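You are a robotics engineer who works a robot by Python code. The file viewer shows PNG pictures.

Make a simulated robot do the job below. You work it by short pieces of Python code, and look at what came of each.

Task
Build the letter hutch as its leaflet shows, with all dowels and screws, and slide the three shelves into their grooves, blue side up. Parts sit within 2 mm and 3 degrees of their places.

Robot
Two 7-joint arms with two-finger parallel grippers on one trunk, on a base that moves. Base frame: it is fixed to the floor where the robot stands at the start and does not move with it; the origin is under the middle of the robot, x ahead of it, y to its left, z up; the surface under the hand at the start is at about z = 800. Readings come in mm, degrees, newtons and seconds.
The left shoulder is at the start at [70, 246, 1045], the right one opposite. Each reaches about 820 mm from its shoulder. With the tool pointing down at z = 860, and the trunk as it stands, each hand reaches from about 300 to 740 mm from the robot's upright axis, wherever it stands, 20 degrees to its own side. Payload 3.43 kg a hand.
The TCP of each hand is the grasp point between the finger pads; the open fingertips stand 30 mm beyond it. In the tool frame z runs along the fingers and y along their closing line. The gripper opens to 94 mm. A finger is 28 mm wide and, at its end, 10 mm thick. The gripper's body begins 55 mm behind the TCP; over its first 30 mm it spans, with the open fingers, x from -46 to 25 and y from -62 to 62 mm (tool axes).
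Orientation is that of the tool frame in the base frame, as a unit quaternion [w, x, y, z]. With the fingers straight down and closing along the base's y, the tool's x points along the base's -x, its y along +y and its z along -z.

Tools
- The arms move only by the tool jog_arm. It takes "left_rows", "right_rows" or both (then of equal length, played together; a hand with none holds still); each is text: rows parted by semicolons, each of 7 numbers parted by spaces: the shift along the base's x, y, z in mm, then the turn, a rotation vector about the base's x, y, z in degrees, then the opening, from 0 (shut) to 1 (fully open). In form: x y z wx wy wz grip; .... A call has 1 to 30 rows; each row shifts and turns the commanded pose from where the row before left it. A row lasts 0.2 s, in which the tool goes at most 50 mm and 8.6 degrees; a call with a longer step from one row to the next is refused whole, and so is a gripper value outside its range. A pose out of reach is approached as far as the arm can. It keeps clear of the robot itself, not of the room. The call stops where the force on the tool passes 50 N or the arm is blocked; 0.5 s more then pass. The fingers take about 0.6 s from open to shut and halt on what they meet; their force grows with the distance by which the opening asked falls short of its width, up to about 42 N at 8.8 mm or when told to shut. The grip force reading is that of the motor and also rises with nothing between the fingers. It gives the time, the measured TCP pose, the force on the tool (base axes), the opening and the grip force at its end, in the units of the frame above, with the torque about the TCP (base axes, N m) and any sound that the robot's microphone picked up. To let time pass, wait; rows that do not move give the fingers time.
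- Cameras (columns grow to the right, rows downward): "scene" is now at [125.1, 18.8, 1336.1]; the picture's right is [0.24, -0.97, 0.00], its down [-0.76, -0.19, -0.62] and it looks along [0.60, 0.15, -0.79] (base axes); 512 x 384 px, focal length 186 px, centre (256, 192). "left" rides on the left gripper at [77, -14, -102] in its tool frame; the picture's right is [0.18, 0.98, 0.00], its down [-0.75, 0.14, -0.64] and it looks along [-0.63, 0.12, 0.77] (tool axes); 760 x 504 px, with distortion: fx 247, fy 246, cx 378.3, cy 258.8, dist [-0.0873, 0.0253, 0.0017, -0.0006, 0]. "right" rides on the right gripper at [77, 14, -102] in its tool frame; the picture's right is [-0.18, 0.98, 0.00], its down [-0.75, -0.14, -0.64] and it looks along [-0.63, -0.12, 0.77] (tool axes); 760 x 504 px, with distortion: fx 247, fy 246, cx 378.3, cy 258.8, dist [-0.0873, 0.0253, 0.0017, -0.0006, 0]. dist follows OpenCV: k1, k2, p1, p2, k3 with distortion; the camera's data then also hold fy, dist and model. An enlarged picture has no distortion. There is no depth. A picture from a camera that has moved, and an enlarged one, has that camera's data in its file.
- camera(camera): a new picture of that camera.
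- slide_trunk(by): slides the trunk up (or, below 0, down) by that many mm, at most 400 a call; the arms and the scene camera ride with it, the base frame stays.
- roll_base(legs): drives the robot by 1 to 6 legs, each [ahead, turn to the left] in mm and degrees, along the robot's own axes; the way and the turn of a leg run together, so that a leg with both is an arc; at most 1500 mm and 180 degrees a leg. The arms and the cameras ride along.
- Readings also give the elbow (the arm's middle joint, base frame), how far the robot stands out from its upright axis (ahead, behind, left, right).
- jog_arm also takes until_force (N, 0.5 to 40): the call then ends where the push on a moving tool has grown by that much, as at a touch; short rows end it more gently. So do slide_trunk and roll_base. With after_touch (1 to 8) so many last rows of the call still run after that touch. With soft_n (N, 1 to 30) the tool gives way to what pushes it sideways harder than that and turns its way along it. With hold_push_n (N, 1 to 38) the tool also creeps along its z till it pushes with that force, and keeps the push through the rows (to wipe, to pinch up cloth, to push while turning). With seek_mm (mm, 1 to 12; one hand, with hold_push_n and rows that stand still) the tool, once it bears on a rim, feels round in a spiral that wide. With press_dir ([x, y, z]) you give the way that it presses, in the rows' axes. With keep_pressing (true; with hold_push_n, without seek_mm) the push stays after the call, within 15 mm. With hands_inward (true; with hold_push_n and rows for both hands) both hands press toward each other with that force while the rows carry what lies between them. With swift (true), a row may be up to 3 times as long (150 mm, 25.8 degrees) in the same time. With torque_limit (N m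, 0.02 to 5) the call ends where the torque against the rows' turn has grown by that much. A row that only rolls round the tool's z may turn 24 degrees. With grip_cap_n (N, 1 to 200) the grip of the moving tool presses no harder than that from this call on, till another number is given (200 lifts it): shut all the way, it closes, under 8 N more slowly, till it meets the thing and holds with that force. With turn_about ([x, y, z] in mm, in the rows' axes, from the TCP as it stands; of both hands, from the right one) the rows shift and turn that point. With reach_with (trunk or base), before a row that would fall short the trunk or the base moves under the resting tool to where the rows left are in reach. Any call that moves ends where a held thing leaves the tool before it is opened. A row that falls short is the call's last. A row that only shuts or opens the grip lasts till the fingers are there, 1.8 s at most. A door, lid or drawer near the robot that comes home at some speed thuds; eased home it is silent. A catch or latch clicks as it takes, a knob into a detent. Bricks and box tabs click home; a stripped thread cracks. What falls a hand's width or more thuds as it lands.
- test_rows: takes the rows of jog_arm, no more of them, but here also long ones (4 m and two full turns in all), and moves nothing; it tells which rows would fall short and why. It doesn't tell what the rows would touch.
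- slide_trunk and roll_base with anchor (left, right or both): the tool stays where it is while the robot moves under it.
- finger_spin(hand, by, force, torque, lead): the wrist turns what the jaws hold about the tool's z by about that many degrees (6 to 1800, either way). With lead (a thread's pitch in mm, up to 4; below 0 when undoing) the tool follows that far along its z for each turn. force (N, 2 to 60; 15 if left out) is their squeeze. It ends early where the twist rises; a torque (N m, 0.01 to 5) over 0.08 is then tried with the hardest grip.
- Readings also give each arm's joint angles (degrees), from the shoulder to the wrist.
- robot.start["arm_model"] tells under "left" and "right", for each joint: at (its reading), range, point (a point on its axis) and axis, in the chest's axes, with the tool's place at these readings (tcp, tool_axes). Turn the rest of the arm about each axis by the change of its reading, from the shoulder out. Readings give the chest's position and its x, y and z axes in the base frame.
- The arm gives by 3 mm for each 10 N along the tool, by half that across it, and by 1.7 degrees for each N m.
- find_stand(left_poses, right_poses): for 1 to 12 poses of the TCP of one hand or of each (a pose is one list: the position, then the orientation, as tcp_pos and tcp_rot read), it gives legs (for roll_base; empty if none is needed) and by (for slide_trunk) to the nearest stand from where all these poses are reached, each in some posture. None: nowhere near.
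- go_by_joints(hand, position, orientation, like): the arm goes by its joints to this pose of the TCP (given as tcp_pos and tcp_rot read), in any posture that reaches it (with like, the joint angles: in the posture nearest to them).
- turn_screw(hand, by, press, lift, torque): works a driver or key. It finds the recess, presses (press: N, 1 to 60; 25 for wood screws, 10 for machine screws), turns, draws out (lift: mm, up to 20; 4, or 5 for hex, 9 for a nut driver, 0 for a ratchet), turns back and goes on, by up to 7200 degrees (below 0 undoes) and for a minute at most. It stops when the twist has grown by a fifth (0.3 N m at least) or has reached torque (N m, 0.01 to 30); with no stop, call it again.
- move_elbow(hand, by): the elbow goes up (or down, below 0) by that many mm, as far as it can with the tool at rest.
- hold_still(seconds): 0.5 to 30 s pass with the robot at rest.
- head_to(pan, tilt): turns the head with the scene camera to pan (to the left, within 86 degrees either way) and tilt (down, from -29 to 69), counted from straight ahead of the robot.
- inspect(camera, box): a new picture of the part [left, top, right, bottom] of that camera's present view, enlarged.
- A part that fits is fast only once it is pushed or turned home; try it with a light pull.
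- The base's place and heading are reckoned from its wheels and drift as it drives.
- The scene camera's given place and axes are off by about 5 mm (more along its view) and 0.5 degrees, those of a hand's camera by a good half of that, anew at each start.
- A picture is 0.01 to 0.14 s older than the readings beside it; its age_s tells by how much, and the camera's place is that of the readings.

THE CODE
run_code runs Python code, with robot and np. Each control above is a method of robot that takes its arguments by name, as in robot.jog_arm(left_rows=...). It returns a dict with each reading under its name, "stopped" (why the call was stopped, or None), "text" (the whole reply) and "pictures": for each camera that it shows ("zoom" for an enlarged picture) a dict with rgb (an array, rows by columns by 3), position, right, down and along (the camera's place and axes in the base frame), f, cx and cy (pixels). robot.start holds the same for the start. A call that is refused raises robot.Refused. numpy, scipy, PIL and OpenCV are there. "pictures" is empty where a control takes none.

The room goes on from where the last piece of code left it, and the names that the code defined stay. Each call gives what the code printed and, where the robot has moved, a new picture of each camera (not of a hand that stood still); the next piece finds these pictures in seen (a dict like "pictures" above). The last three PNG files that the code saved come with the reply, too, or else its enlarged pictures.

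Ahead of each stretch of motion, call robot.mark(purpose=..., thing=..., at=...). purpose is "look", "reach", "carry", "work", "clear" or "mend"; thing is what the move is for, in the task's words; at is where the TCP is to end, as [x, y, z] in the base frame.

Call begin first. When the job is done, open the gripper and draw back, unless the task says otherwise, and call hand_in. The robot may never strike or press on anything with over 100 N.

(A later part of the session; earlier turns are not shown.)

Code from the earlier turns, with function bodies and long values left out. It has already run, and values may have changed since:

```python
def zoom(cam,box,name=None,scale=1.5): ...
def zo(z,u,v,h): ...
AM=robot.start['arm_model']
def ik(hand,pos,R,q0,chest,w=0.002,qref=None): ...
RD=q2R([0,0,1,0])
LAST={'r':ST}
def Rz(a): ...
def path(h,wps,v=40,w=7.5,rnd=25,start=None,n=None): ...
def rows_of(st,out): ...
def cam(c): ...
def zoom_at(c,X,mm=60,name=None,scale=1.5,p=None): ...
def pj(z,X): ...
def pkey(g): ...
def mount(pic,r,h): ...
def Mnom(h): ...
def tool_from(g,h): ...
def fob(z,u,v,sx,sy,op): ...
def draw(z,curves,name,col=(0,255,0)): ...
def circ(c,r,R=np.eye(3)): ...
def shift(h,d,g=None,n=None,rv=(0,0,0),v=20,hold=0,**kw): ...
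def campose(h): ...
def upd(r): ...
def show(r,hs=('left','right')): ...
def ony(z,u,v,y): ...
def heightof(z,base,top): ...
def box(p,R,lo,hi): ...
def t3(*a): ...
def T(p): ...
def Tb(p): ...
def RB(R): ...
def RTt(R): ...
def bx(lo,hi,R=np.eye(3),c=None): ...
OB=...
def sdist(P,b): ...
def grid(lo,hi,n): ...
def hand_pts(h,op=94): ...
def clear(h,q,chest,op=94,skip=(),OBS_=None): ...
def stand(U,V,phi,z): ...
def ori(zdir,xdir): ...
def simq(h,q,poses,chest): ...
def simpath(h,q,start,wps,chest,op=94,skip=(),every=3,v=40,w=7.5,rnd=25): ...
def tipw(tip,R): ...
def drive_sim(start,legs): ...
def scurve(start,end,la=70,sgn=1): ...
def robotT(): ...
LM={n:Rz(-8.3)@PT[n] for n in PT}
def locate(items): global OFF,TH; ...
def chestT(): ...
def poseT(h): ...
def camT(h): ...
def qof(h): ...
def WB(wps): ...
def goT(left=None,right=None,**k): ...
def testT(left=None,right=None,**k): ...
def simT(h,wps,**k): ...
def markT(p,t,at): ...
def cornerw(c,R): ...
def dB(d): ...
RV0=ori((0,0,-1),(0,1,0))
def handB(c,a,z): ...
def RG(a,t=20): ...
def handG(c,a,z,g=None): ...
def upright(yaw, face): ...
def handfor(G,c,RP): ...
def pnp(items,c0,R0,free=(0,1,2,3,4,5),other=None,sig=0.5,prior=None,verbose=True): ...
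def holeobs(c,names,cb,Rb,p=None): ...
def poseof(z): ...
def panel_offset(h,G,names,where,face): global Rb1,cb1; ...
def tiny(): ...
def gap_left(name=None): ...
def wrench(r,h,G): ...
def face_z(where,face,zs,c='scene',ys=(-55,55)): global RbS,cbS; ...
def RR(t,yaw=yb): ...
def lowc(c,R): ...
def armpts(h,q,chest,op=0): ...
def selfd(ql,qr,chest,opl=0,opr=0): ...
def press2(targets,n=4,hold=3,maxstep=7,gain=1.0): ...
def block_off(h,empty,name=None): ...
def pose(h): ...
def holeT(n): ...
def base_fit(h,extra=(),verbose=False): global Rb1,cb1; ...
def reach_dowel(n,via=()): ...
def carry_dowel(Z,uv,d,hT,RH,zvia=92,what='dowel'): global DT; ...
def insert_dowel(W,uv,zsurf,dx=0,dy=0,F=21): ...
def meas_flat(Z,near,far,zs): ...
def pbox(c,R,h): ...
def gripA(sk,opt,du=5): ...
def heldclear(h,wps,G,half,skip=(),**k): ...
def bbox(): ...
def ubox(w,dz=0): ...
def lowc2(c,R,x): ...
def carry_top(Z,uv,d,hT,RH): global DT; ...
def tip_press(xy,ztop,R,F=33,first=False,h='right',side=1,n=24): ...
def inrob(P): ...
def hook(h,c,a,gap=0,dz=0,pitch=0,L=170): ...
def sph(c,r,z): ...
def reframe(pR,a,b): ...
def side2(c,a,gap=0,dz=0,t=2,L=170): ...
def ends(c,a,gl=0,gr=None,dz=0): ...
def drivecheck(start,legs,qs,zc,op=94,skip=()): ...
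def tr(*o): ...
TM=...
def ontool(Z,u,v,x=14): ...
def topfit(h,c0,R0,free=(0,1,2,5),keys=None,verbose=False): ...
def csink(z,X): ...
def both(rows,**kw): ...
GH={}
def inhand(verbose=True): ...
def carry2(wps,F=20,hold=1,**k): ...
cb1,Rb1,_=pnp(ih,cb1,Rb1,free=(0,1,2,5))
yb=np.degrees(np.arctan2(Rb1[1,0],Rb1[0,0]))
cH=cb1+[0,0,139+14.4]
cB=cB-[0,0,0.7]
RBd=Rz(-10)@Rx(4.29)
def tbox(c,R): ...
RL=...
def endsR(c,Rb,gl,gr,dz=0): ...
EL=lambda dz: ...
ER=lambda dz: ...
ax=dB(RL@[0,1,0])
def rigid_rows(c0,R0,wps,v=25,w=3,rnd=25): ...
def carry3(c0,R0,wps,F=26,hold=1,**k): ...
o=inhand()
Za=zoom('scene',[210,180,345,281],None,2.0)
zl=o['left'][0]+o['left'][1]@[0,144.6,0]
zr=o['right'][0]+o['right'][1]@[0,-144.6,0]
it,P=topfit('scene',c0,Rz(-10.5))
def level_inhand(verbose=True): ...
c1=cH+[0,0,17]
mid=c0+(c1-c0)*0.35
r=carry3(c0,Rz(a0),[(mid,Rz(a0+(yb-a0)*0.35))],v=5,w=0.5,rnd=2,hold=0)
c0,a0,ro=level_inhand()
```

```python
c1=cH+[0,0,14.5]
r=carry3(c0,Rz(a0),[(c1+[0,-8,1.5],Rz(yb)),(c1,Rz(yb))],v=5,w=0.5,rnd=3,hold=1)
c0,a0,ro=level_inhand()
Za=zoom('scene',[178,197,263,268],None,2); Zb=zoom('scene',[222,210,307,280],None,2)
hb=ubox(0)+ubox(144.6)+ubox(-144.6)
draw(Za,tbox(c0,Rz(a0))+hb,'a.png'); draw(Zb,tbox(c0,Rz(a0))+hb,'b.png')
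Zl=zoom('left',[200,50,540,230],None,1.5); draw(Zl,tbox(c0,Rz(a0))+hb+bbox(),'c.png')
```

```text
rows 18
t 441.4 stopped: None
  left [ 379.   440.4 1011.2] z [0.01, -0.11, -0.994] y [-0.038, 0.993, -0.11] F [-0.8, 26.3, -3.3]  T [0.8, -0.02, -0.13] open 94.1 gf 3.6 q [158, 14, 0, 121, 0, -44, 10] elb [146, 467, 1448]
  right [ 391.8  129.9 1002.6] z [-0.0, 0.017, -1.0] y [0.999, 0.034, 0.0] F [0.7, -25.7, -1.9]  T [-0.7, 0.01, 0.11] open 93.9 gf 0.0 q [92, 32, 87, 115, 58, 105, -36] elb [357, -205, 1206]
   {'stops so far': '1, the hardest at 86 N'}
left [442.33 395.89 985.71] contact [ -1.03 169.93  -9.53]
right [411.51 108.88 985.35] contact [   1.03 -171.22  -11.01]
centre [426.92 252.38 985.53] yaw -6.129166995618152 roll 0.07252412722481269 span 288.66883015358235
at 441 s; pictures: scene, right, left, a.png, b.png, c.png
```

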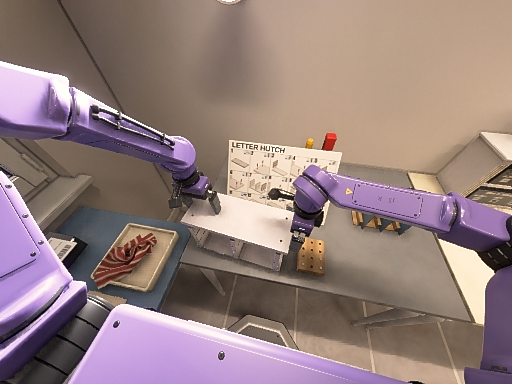

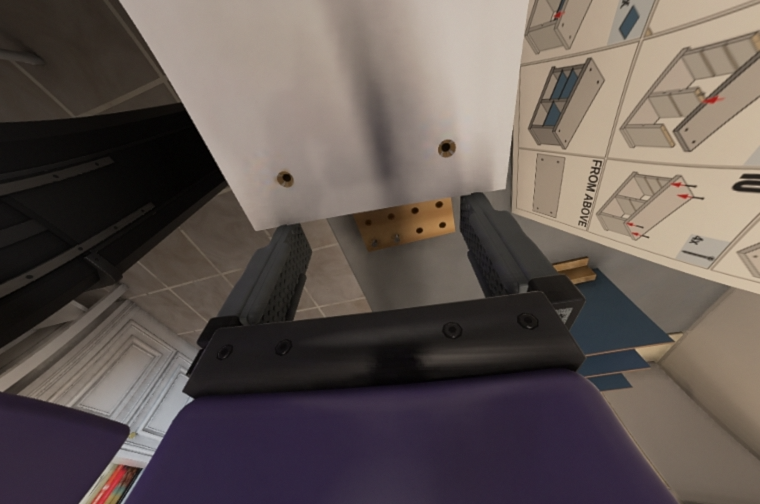

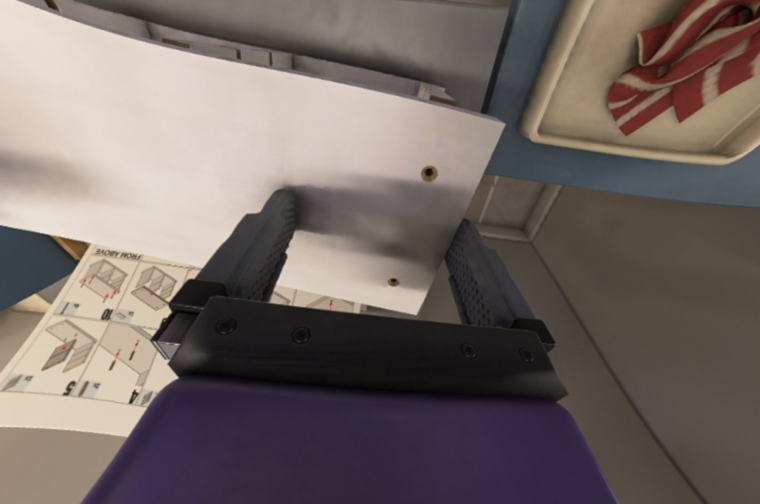

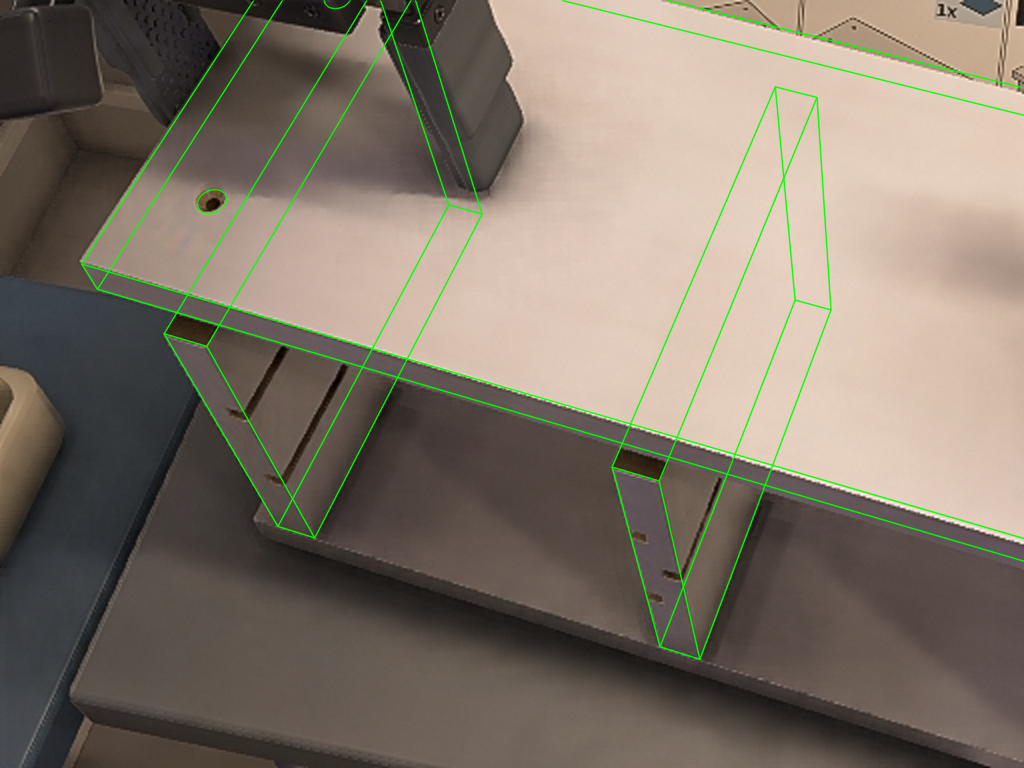

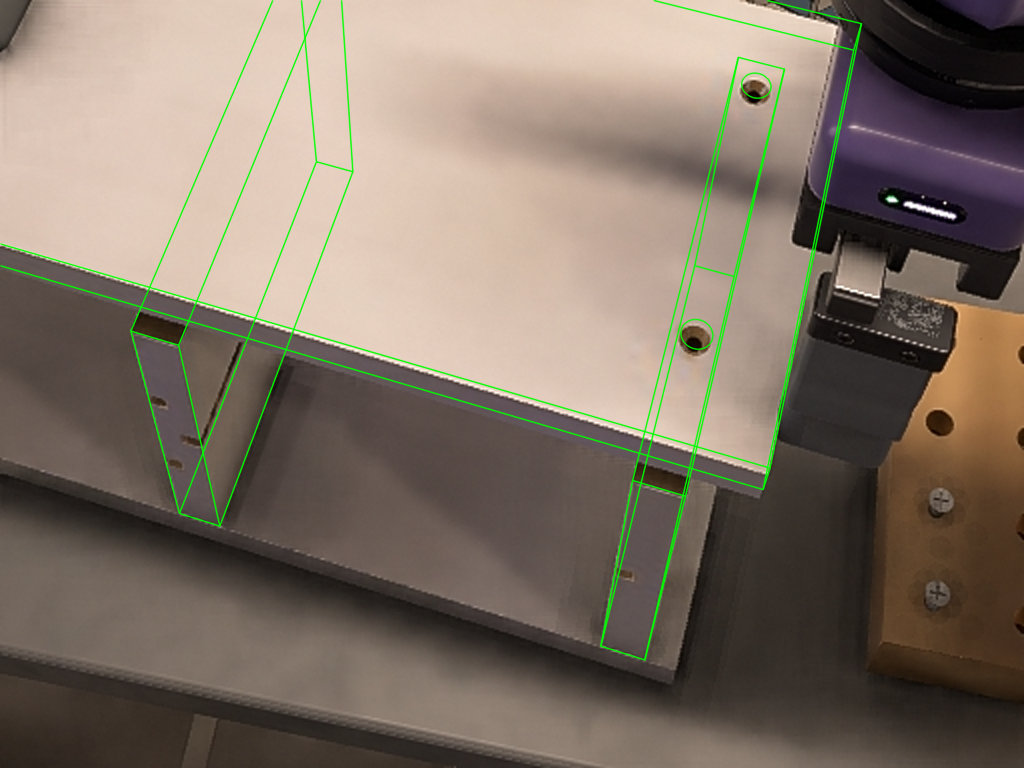

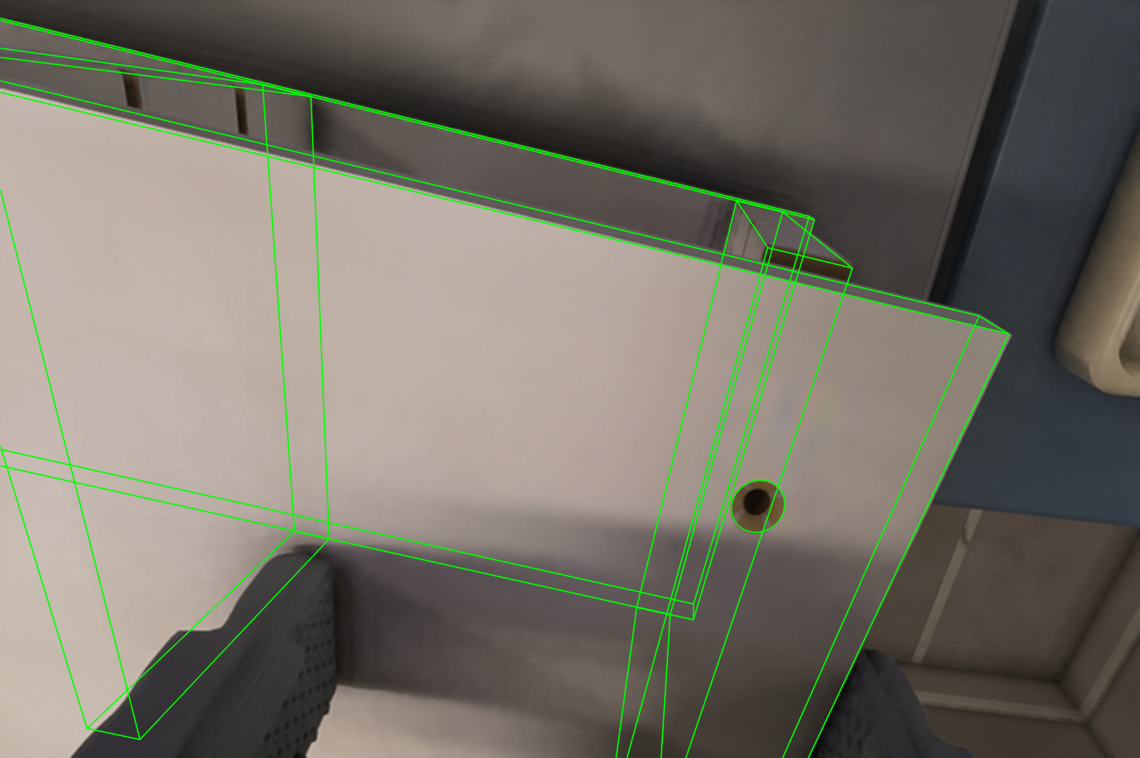

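```python
Za=zoom('scene',[178,197,263,268],None,2); Zb=zoom('scene',[222,210,307,280],None,2)
it,P=topfit('scene',c0,Rz(a0),keys=('hFL','hBR','hFR')); print(len(it))
cS,RS,_=pnp(it+[(Za,81,263,TM['FL']),(Zb,764,473,TM['FR'])],c0,Rz(a0),prior=(5,5,1,.2,.2,2))
print('scene: left',cS+RS@[0,144.6,0]-(cb1+Rb1@[0,144.6,153.4]),'right',cS+RS@[0,-144.6,0]-(cb1+Rb1@[0,-144.6,153.4]))
ih=[(Za,165,333,(-69.6,151.8,139)),(Za,208,347,(-69.6,137.4,139)),(Za,612,466,(-69.6,7.2,139)),(Za,660,481,(-69.6,-7.2,139)),(Zb,633,481,(-69.6,-137.4,139)),(Zb,684,496,(-69.6,-151.8,139)),(Zb,676,670,(-69.7,-161.8,0)),(Za,253,518,(-69.7,161.8,0))]
c_,R_,_=pnp(ih,cb1,Rb1,free=(0,1,5))
Zh=zoom_at('right',Tb(c0+Rz(a0)@[40,-144.6,0]),12,'a.png',1)
Zh=zoom_at('left',Tb(c0+Rz(a0)@[-70,144.6,-20]),22,None,1.3); draw(Zh,tbox(c0,Rz(a0))+ubox(144.6),'b.png')
```

```text
3
pnp [426.33 252.81 984.97] d [-0.59  0.43 -0.56  0.01  0.04 -0.42] sd [0.33 0.19 0.57 0.17 0.19 0.1 ] other [] 
  res [0.1, 0.5, -0.3, -0.7, -0.7, -1.1, -0.1, -0.5, 0.8, 1.7]
scene: left [ 1.91 -0.23 15.08] right [ 0.13 -0.03 15.04]
pnp [425.5  252.81 816.51] d [ 0.2  -0.13  0.    0.    0.   -0.05] sd [0.12 0.13 0.05] other [] 
  res [-0.3, 0.1, -0.6, -1.1, 0.4, 0.7, -0.4, -0.2, -0.1, -0.4, 1.5, 0.3, -0.3, 0.1, -0.0, 0.1]
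at 441 s; pictures: a.png, b.png
```

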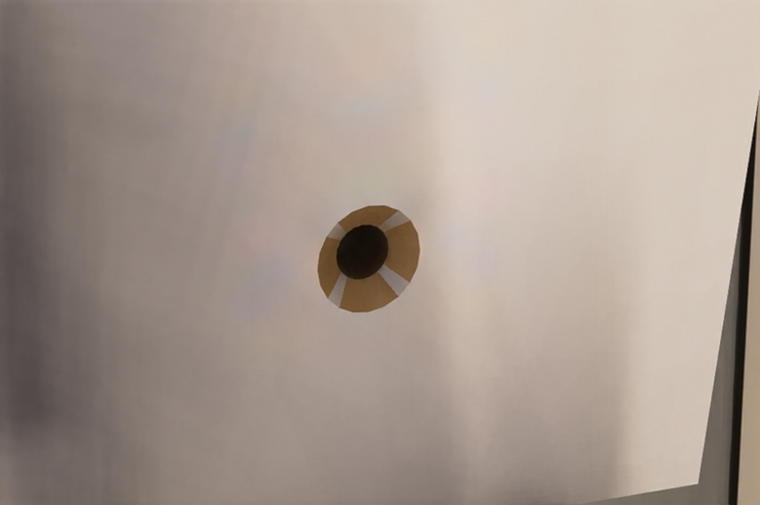

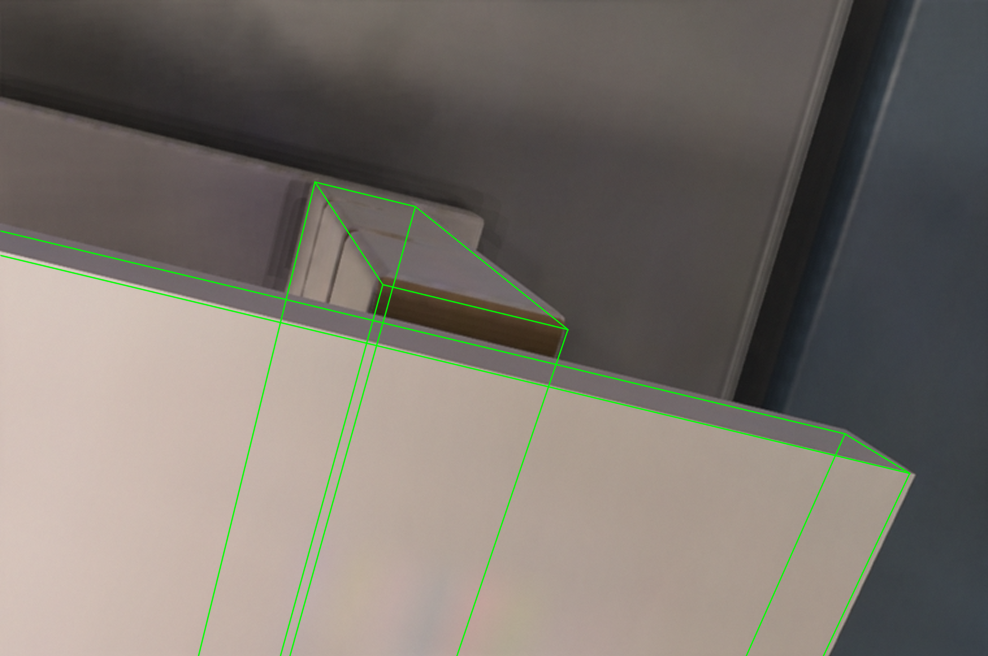

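```python
markT('work','top board',side2(cH,yb)[0])
r=carry3(c0,Rz(a0),[(c0+[-0.9,0.1,-2],Rz(a0+0.3)),(c0+[-0.9,0.1,-8.5],Rz(a0+0.3))],v=1.2,w=0.3,rnd=0.3,hold=2)
c0,a0,ro=level_inhand(); tiny()
```

```text
rows 9
t 443.9 stopped: None
  left [ 377.6  441.4 1004.9] z [0.016, -0.108, -0.994] y [-0.041, 0.993, -0.108] F [-1.3, 26.2, 2.7] [-1.33, 25.95, 2.54] T [1.06, 0.02, -0.16] open 94.1 gf 3.9 q [157, 14, -1, 121, 0, -42, 9] elb [150, 463, 1444]
  right [390.8 131.1 997.4] z [0.002, 0.02, -1.0] y [0.999, 0.034, 0.003] F [1.8, -26.2, 3.4] [1.11, -25.9, 3.64] T [-0.65, -0.09, -0.02] open 93.9 gf 0.1 q [92, 32, 87, 115, 58, 104, -35] elb [356, -203, 1203]
   {'stops so far': '1, the hardest at 86 N'}
left [439.91 396.08 981.24] contact [ -0.86 169.94  -9.89]
right [411.28 109.82 980.45] contact [   1.06 -171.11  -10.96]
centre [425.59 252.95 980.85] yaw -5.712767258486883 roll 0.15754154043504756 span 287.68777698897145
at 444 s; pictures: scene, right, left, t.png
```

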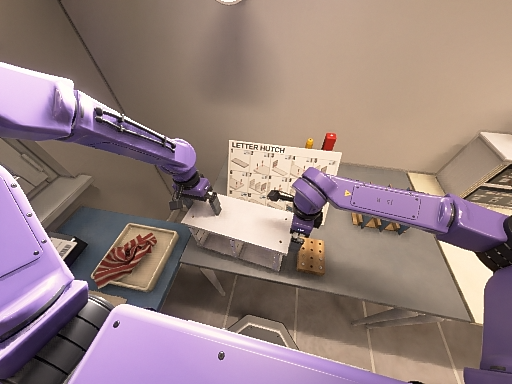

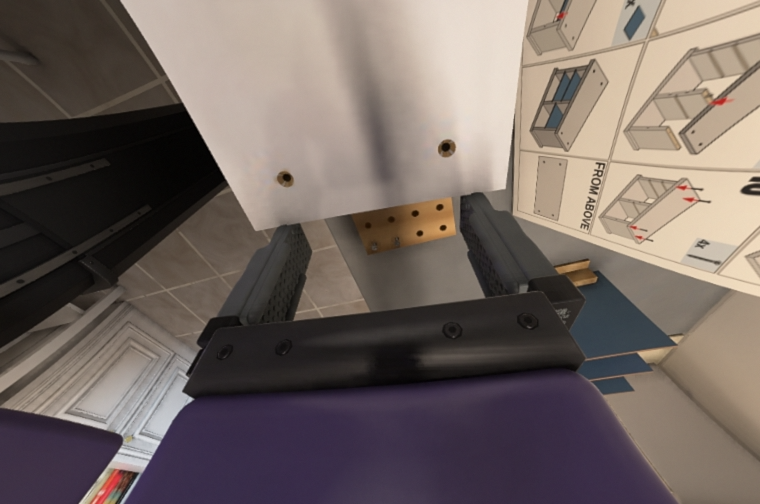

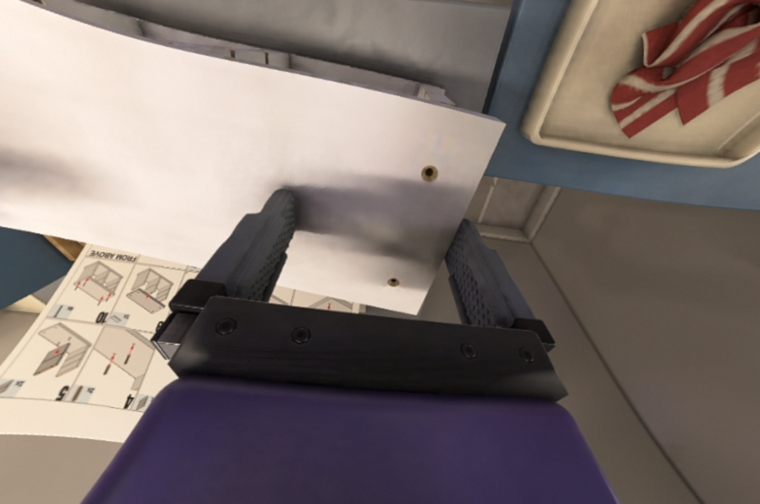

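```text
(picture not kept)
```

```python
z_before=c0[2]
r=both([[0,0,-1]]*5+[[0,0,0]]*2,hold_push_n=26,hands_inward=True)
c0,a0,ro=level_inhand(); print('sank',z_before-c0[2])
Zb=zoom('scene',[222,210,307,280],None,2); draw(Zb,tbox(c0,Rz(a0))+hb,'b.png')
```

```text
t 445.5 stopped: None
  left [ 376.5  441.8 1000.2] z [0.016, -0.106, -0.994] y [-0.041, 0.993, -0.106] F [-1.8, 25.8, 4.5] [-0.64, 26.08, 4.19] T [1.07, 0.05, -0.15] open 94.1 gf 3.8 q [156, 14, -1, 121, -1, -41, 9] elb [153, 465, 1442]
  right [391.3 129.9 992.1] z [0.002, 0.02, -1.0] y [0.999, 0.037, 0.003] F [-0.4, -25.1, 2.6] [0.12, -25.65, 2.15] T [-0.68, -0.07, -0.08] open 94.0 gf 0.3 q [91, 32, 86, 115, 57, 103, -35] elb [359, -206, 1199]
   {'stops so far': '1, the hardest at 86 N'}
left [441.78 396.52 976.57] contact [ -0.83 169.87 -10.21]
right [409.74 109.57 978.36] contact [   0.69 -171.17  -16.23]
centre [425.76 253.05 977.46] yaw -6.370487581069354 roll -0.35504268848953024 span 288.73727238883794
sank 3.3808548436579713
at 446 s; pictures: scene, right, left, b.png
```

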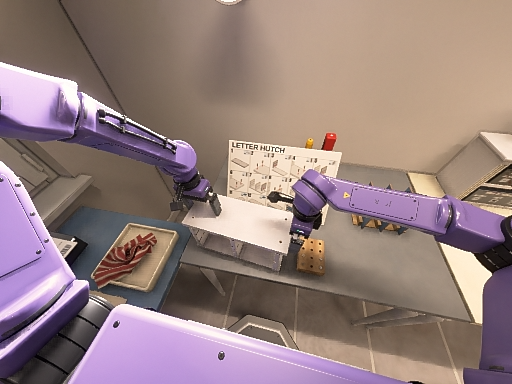

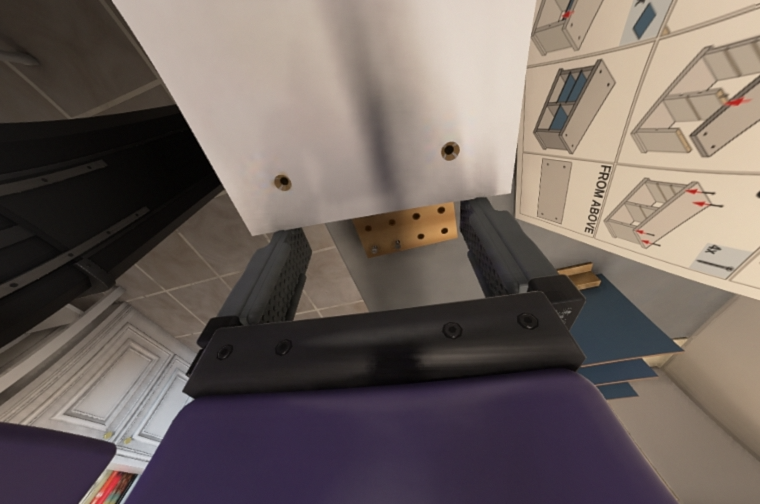

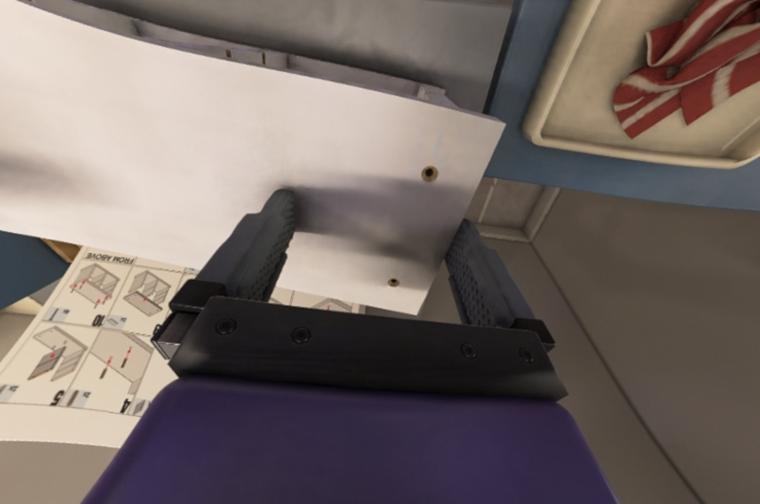

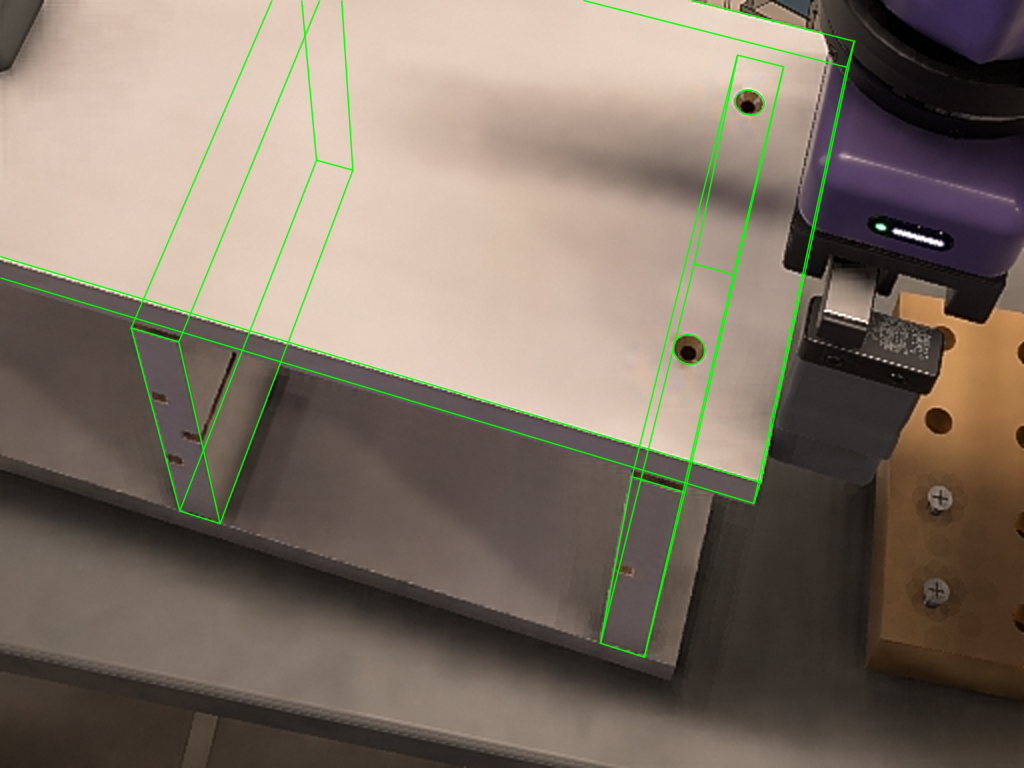

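```python
ax=dB(Rb1@[0,1,0])
r=upd(robot.jog_arm(left_rows=';'.join(['%.2f %.2f 0.7 0 0 0 1'%tuple(3*ax[:2])]*3),right_rows=';'.join(['%.2f %.2f 0.3 0 0 0 1'%tuple(-3*ax[:2])]*3))); show(r)
pl,Rl=poseT('left'); pr,Rr0=poseT('right')
tl=cb1+Rb1@[0,105,0]; tr_=cb1+Rb1@[0,-105,0]; tl[2]=tr_[2]=977.3+29.3
RLp=Rz(yb)@RD; RRp=RR(0,yb)
markT('work','top board',tr_-[0,0,7])
r=goT(left=[(pl+[0,0,22],Rl),(tl+[0,0,9],RLp,0.25),(tl+[0,0,4],RLp)],right=[(pr+[0,0,27],Rr0),(tr_+[0,0,9],RRp,0.65),(tr_+[0,0,4],RRp)],v=20,rnd=5,hold=1)
s=';'.join(['0 0 -1.5 0 0 0 %.2f']*8)
r=upd(robot.jog_arm(left_rows=s%((0.25,)*8),right_rows=s%((0.65,)*8),until_force=4)); show(r)
for Ft in (14,24,32,35):
    r=press2({'left':Ft,'right':Ft},hold=2)
    if r['stopped']: break
Zb=zoom('scene',[185,215,300,285],'b.png',2)
```

```text
t 446.6 stopped: None
  left [ 376.7  443.4 1000.4] z [0.015, -0.139, -0.99] y [-0.041, 0.989, -0.14] F [0.5, 2.1, 0.0]  T [0.08, 0.0, -0.03] open 93.3 gf 0.7 q [156, 16, -1, 121, 0, -42, 8] elb [152, 479, 1441]
  right [392.1 127.  993.1] z [0.005, 0.048, -0.999] y [0.999, 0.044, 0.007] F [0.0, 0.0, 1.7]  T [0.01, 0.02, 0.03] open 93.9 gf 0.1 q [91, 34, 87, 116, 57, 102, -35] elb [356, -216, 1200]
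   {'stops so far': '1, the hardest at 86 N'}
t 448.6 stopped: None
  left [ 379.   420.6 1009.4] z [-0.004, -0.002, -1.0] y [-0.038, 0.999, -0.002] F [0.4, -0.1, -0.9]  T [-0.02, 0.0, -0.02] open 23.3 gf 0.0 q [156, 5, 3, 122, 1, -41, 14] elb [161, 421, 1454]
  right [ 382.7  211.4 1009.7] z [-0.003, -0.0, -1.0] y [0.999, 0.034, -0.003] F [0.9, 0.5, 0.3]  T [0.01, 0.02, -0.04] open 61.0 gf 0.1 q [93, 16, 87, 102, 59, 105, -32] elb [374, -125, 1217]
   {'stops so far': '1, the hardest at 86 N'}
t 450.2 stopped: stopped in row 6 (left hand): the force on the tool changed by as much as was asked; the commanded pose now lies on the row's line, as far along as the tool got
  left [ 376.6  420.5 1006.1] z [-0.002, -0.002, -1.0] y [-0.038, 0.999, -0.002] F [-0.4, -0.3, 0.6]  T [0.01, -0.02, -0.02] open 23.3 gf 0.1 q [156, 5, 2, 122, 0, -40, 14] elb [165, 422, 1454]
  right [ 384.   211.  1005.6] z [-0.003, 0.003, -1.0] y [0.999, 0.034, -0.003] F [0.4, 0.1, 1.0]  T [-0.01, 0.05, 0.0] open 61.0 gf 0.1 q [92, 16, 86, 102, 59, 105, -32] elb [374, -124, 1212]
   {'stops so far': '1, the hardest at 86 N'}
 {'left': ([2.6, 2.0, 10.9], 1005.1), 'right': ([1.0, 0.0, 8.7], 1004.4)}
 {'left': ([0.5, 1.7, 15.4], 1004.5), 'right': ([2.7, -0.4, 14.7], 1003.2)}
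 {'left': ([0.6, 0.6, 22.7], 1001.3), 'right': ([3.3, 0.6, 23.0], 1002.1)}
 {'left': ([1.1, 2.0, 33.4], 1001.3), 'right': ([5.1, 0.4, 31.8], 1002.0)}
at 455 s; pictures: scene, right, left, b.png
```

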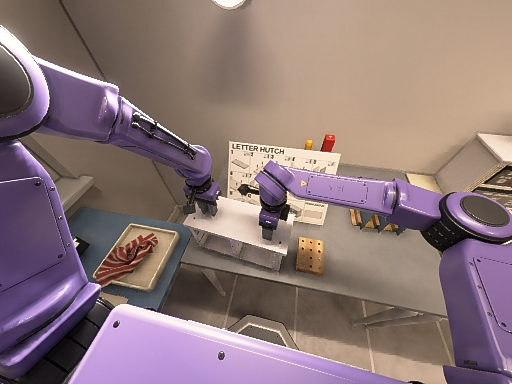

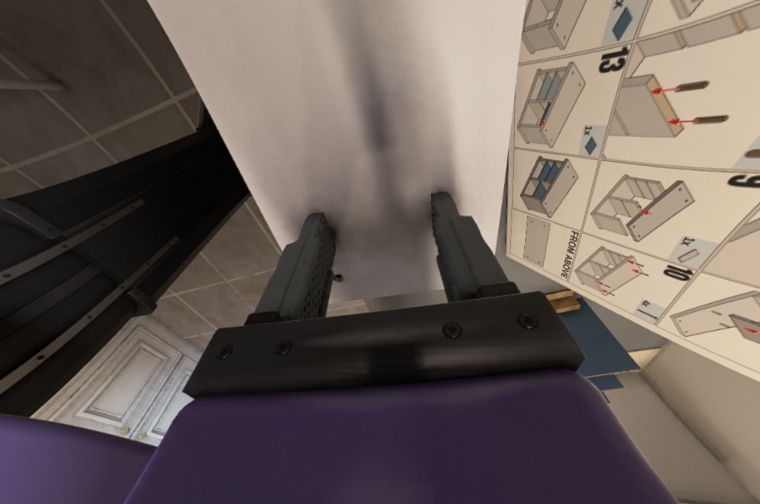

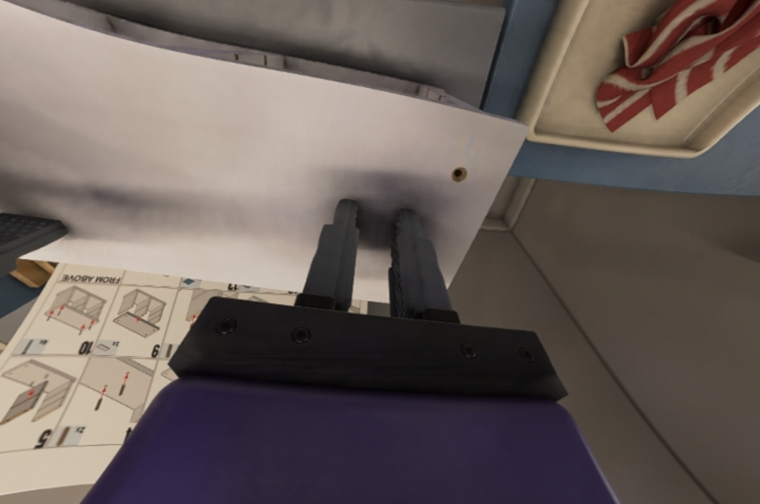

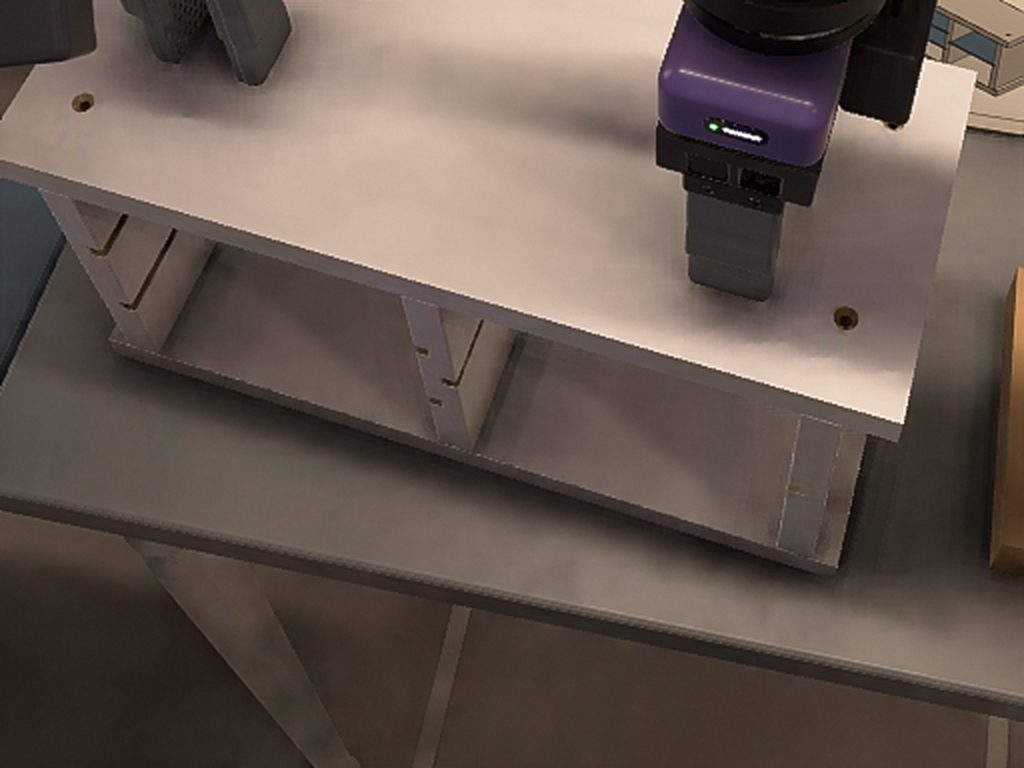

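```python
Za=zoom('scene',[180,203,265,267],'a.png',2); Zb=zoom('scene',[222,214,307,278],'b.png',2)
it,P=topfit('scene',cH+[0,0,1],Rb1,keys=('hFL','hFR')); print(len(it))
Zh=zoom_at('left',Tb(cH+Rb1@[-70,144.6,-20]),22,None,1.3); draw(Zh,tbox(cH,Rb1)+ubox(144.6),'c.png')
```

```text
2
at 455 s; pictures: a.png, b.png, c.png
```

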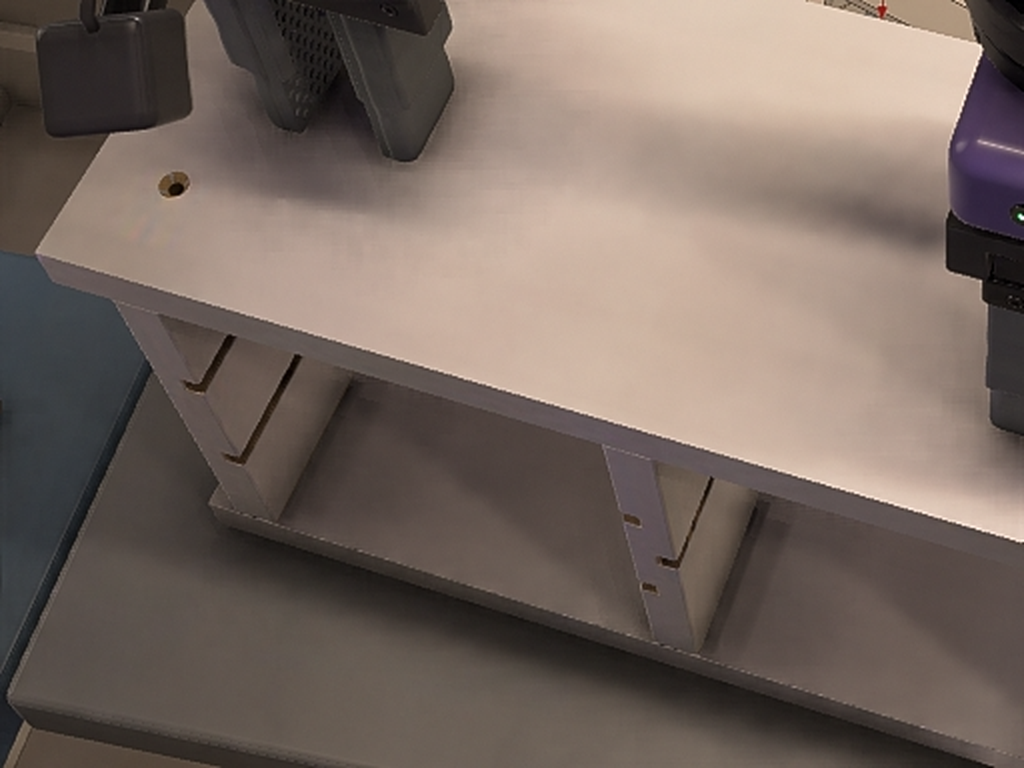

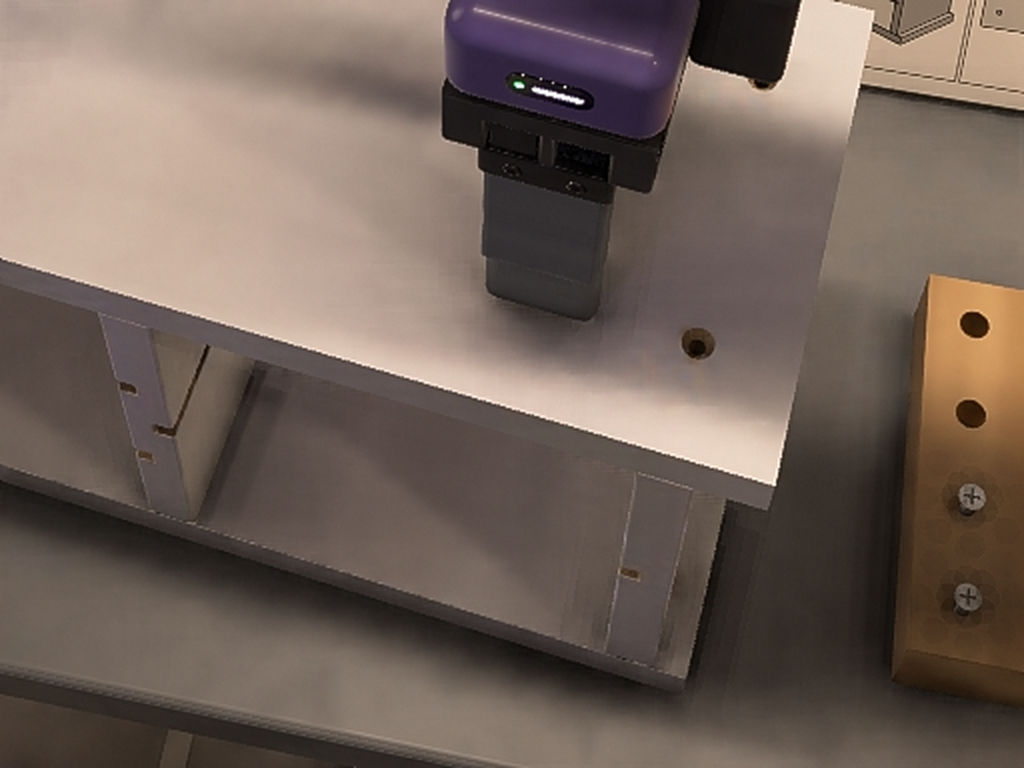

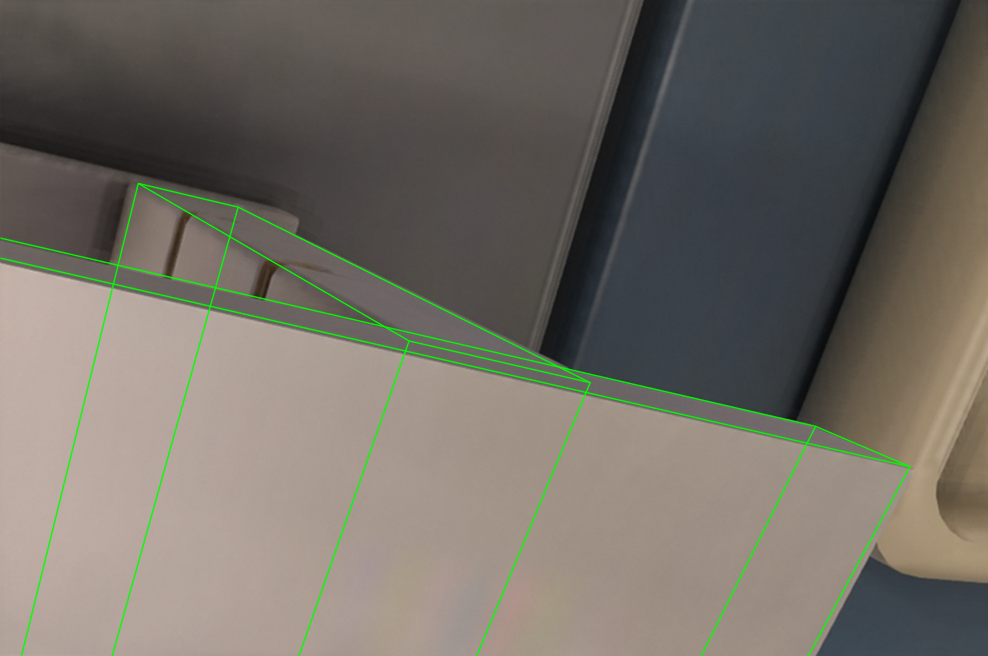

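```python
def ih_(dz):
    up_=np.array([0,0,153.4+dz])
    return [(z,u,v,np.array(X)+up_) for z,u,v,X in it]+[(Za,36,252,np.array(TM['FL'])+up_),(Zb,775,487,np.array(TM['FR'])+up_),(Zb,876,10,np.array(TM['BR'])+up_),
     (Za,209,503,(-69.7,161.8,0)),(Zb,686,678,(-69.7,-161.8,0)),(Za,651,641,(-69.6,7.2,0)),(Za,695,653,(-69.6,-7.2,0)),(Za,276,519,(-69.6,137.4,0)),(Zb,610,650,(-69.6,-137.4,0)),(Zb,658,661,(-69.6,-151.8,0))]
for dz in(-1,0,0.5,1,1.5,2,3):
    c_,R_,cost=pnp(ih_(dz),cb1,Rb1,free=(0,1,2,5),verbose=False); print(dz,round(cost,1),c_)
print(T(zo(Za,36,252,970))-T(zo(Za,52,281,970-14.4)),T(zo(Za,36,252,970))-T(zo(Za,52,281,970-16))); tiny()
```

```text
-1 34.3 [425.56 252.68 819.61]
0 34.2 [425.71 252.74 818.65]
0.5 35.1 [425.79 252.78 818.19]
1 36.7 [425.87 252.81 817.73]
1.5 39.0 [425.94 252.85 817.28]
2 41.9 [426.01 252.89 816.84]
3 49.8 [426.16 252.96 816.  ]
[ 0.71  0.26 14.4 ] [-0.04 -0.61 16.  ]
at 455 s; pictures: t.png
```

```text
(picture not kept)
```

```python
OB.pop('top',None); OB['T']=bx((-70,-170,0),(70,170,14.4),Rb1,cH-[0,0,7.2])
LD=178
holes={k:cH+Rb1@np.array(TM[k]) for k in('hFL','hBL','hFR','hBR')}
scr={k:LM[k] for k in('s0L','s0R','s1L','s1R')}
def pinch(sk=0,depth=14):
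    z=Rz(yb+sk)@np.array([0,-1.,0]); R=ori(z,np.cross([0,0,-1],z)); tip=cH+Rb1@[0,170-depth,-7.2]; return tip-29.3*z,R
qr0=np.array([95,20,88,100,58,108,-50.]); ql0=np.array([130,55,10,75,50,-85,-5.])
res=[]
for U in(20,40,60,80):
  for V in(125,145):
    for ph in(0,4,8,12):
      c=stand(U,V,ph,1252); qs=[];ok=True
      for X in [x+[0,0,LD+45] for x in holes.values()]+[x+[0,0,LD] for x in scr.values()]:
        q,er=ik('right',X,RV0,qr0,c,w=0.02); qs.append(q); ok&=er<1.5
      ql,el=ik('left',*pinch(),ql0,c,w=0.02); qs=np.array(qs)
      if ok: res.append((U,V,ph,'q4',qs[:,3].min().round(),qs[:,3].max().round(),'q2',qs[:,1].min().round(),qs[:,1].max().round(),'q6',qs[:,5].max().round(),'left',round(el,1),ql.round().tolist()))
for x in res: print(*x)
tiny()
```

```text
at 455 s; pictures: t.png
```

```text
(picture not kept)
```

```python
for U,V,ph in((40,135,8),(70,135,4),(60,145,12),(20,145,16),(0,145,24),(-40,145,32)):
    c=stand(U,V,ph,1252); print(U,V,ph)
    for k,X in [(k,x+[0,0,LD+45]) for k,x in holes.items()]+[(k,x+[0,0,LD]) for k,x in scr.items()]:
        q,er=ik('right',X,RV0,qr0,c,w=0.02); print('  ',k,round(er,1),q.round().astype(int).tolist())
    ql,el=ik('left',*pinch(),ql0,c,w=0.02); print('   left',round(el,1),ql.round().astype(int).tolist())
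tiny()
```

```text
40 135 8
   hFL 0.0 [107, -22, 95, 57, 63, 121, -42]
   hBL 5.1 [108, -23, 90, 43, 66, 118, -55]
   hFR 0.0 [104, 37, 102, 126, 68, 124, -32]
   hBR 0.0 [106, 38, 96, 114, 66, 122, -46]
   s0L 0.0 [87, 60, 83, 143, 50, 103, -32]
   s0R 10.4 [91, 74, 79, 144, 52, 103, -44]
   s1L 0.0 [88, 60, 83, 137, 51, 102, -36]
   s1R 0.0 [89, 74, 81, 141, 51, 102, -46]
   left 0.0 [91, 44, 28, 72, 65, -113, -19]
70 135 4
   hFL 11.0 [115, -23, 90, 63, 80, 108, -34]
   hBL 14.2 [110, -23, 90, 51, 73, 112, -47]
   hFR 0.0 [103, 31, 104, 127, 69, 123, -29]
   hBR 0.0 [105, 34, 98, 116, 67, 122, -44]
   s0L 1.0 [87, 55, 83, 144, 49, 104, -29]
   s0R 17.7 [92, 68, 78, 144, 54, 103, -42]
   s1L 0.0 [87, 54, 83, 139, 50, 103, -33]
   s1R 0.0 [89, 70, 81, 144, 50, 102, -43]
   left 0.0 [97, 54, 21, 82, 59, -108, -26]
60 145 12
   hFL 0.0 [106, -14, 97, 70, 62, 121, -34]
   hBL 0.0 [106, -13, 93, 57, 63, 121, -47]
   hFR 0.0 [103, 43, 105, 134, 70, 125, -28]
   hBR 0.0 [106, 47, 97, 123, 67, 124, -43]
   s0L 22.1 [91, 65, 78, 144, 54, 104, -31]
   s0R 36.4 [96, 80, 72, 144, 56, 104, -48]
   s1L 4.4 [89, 68, 81, 144, 51, 103, -34]
   s1R 16.9 [92, 82, 78, 144, 53, 103, -49]
   left 0.0 [92, 40, 29, 74, 63, -109, -21]
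20 145 16
   hFL 0.0 [106, -8, 95, 69, 62, 121, -37]
   hBL 0.0 [106, -9, 91, 54, 62, 121, -51]
   hFR 0.0 [105, 50, 102, 132, 69, 125, -33]
   hBR 0.0 [107, 52, 94, 119, 65, 125, -48]
   s0L 10.1 [90, 74, 80, 144, 52, 103, -36]
   s0R 21.7 [92, 88, 78, 144, 53, 104, -51]
   s1L 0.0 [89, 75, 82, 141, 51, 102, -38]
   s1R 1.9 [89, 90, 81, 144, 51, 102, -51]
   left 0.0 [84, 29, 36, 57, 69, -118, -9]
0 145 24
   hFL 0.0 [105, 4, 94, 77, 62, 122, -34]
   hBL 0.0 [106, 5, 90, 64, 62, 121, -47]
   hFR 0.0 [106, 62, 101, 135, 69, 127, -35]
   hBR 0.0 [109, 64, 93, 123, 63, 128, -50]
   s0L 20.8 [92, 86, 78, 144, 53, 104, -40]
   s0R 29.1 [89, 102, 79, 144, 54, 105, -57]
   s1L 1.9 [89, 88, 81, 144, 51, 102, -41]
   s1R 9.2 [88, 102, 82, 144, 52, 102, -56]
   left 0.2 [72, 10, 45, 24, 78, -136, 14]
-40 145 32
   hFL 0.0 [105, 17, 92, 81, 61, 122, -35]
   hBL 0.0 [106, 18, 88, 68, 61, 122, -48]
   hFR 0.0 [109, 76, 98, 136, 64, 132, -43]
   hBR 0.0 [110, 76, 92, 123, 57, 133, -57]
   s0L 16.3 [89, 101, 80, 144, 53, 103, -47]
   s0R 19.9 [86, 116, 83, 144, 55, 102, -62]
   s1L 0.0 [88, 102, 82, 143, 51, 101, -47]
   s1R 0.0 [86, 116, 84, 144, 52, 99, -60]
   left 42.0 [69, -3, 50, 11, 68, -127, 15]
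at 455 s; pictures: t.png
```

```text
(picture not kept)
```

```python
res=[]
lo,hi=np.array(AM['right']['range']).T
for U in(-30,-15,0,15,30):
  for V in(130,148):
    for ph in(8,11,14,17,20):
     for zc_ in(1252,):
      c=stand(U,V,ph,zc_); qs=[];ok=True
      for X in (holes['hBL']+[0,0,LD+45],holes['hFL']+[0,0,LD+45],scr['s0R']+[0,0,LD]):
        q,er=ik('right',X,RV0,qr0,c,w=0.02); qs.append(q); ok&=er<1.0
      if not ok: continue
      ql,el=ik('left',*pinch(10),ql0,c,w=0.02); qs=np.array(qs)
      res.append((U,V,ph,'q4',qs[:,3].min().round(),qs[:,3].max().round(1),'q2',qs[:,1].min().round(),'left',round(el,1),ql.round().astype(int).tolist()))
for x in res: print(*x)
tiny()
```

```text
-30 130 17 q4 29.0 141.0 q2 -19.0 left 0.0 [80, 26, 39, 47, 73, -114, -7]
-30 130 20 q4 40.0 143.4 q2 -10.0 left 0.1 [78, 21, 40, 40, 74, -117, -2]
-30 148 14 q4 31.0 139.0 q2 -19.0 left 0.0 [84, 31, 36, 56, 71, -108, -14]
-30 148 17 q4 41.0 141.5 q2 -11.0 left 0.0 [82, 26, 38, 51, 72, -110, -10]
-30 148 20 q4 49.0 143.9 q2 -4.0 left 0.0 [79, 20, 40, 44, 73, -112, -6]
-15 130 17 q4 37.0 143.9 q2 -15.0 left 0.0 [83, 29, 37, 53, 72, -111, -11]
-15 148 14 q4 39.0 142.0 q2 -16.0 left 0.0 [86, 33, 35, 61, 70, -106, -17]
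0 148 11 q4 36.0 142.5 q2 -21.0 left 0.0 [89, 40, 31, 70, 68, -103, -22]
at 455 s; pictures: t.png
```

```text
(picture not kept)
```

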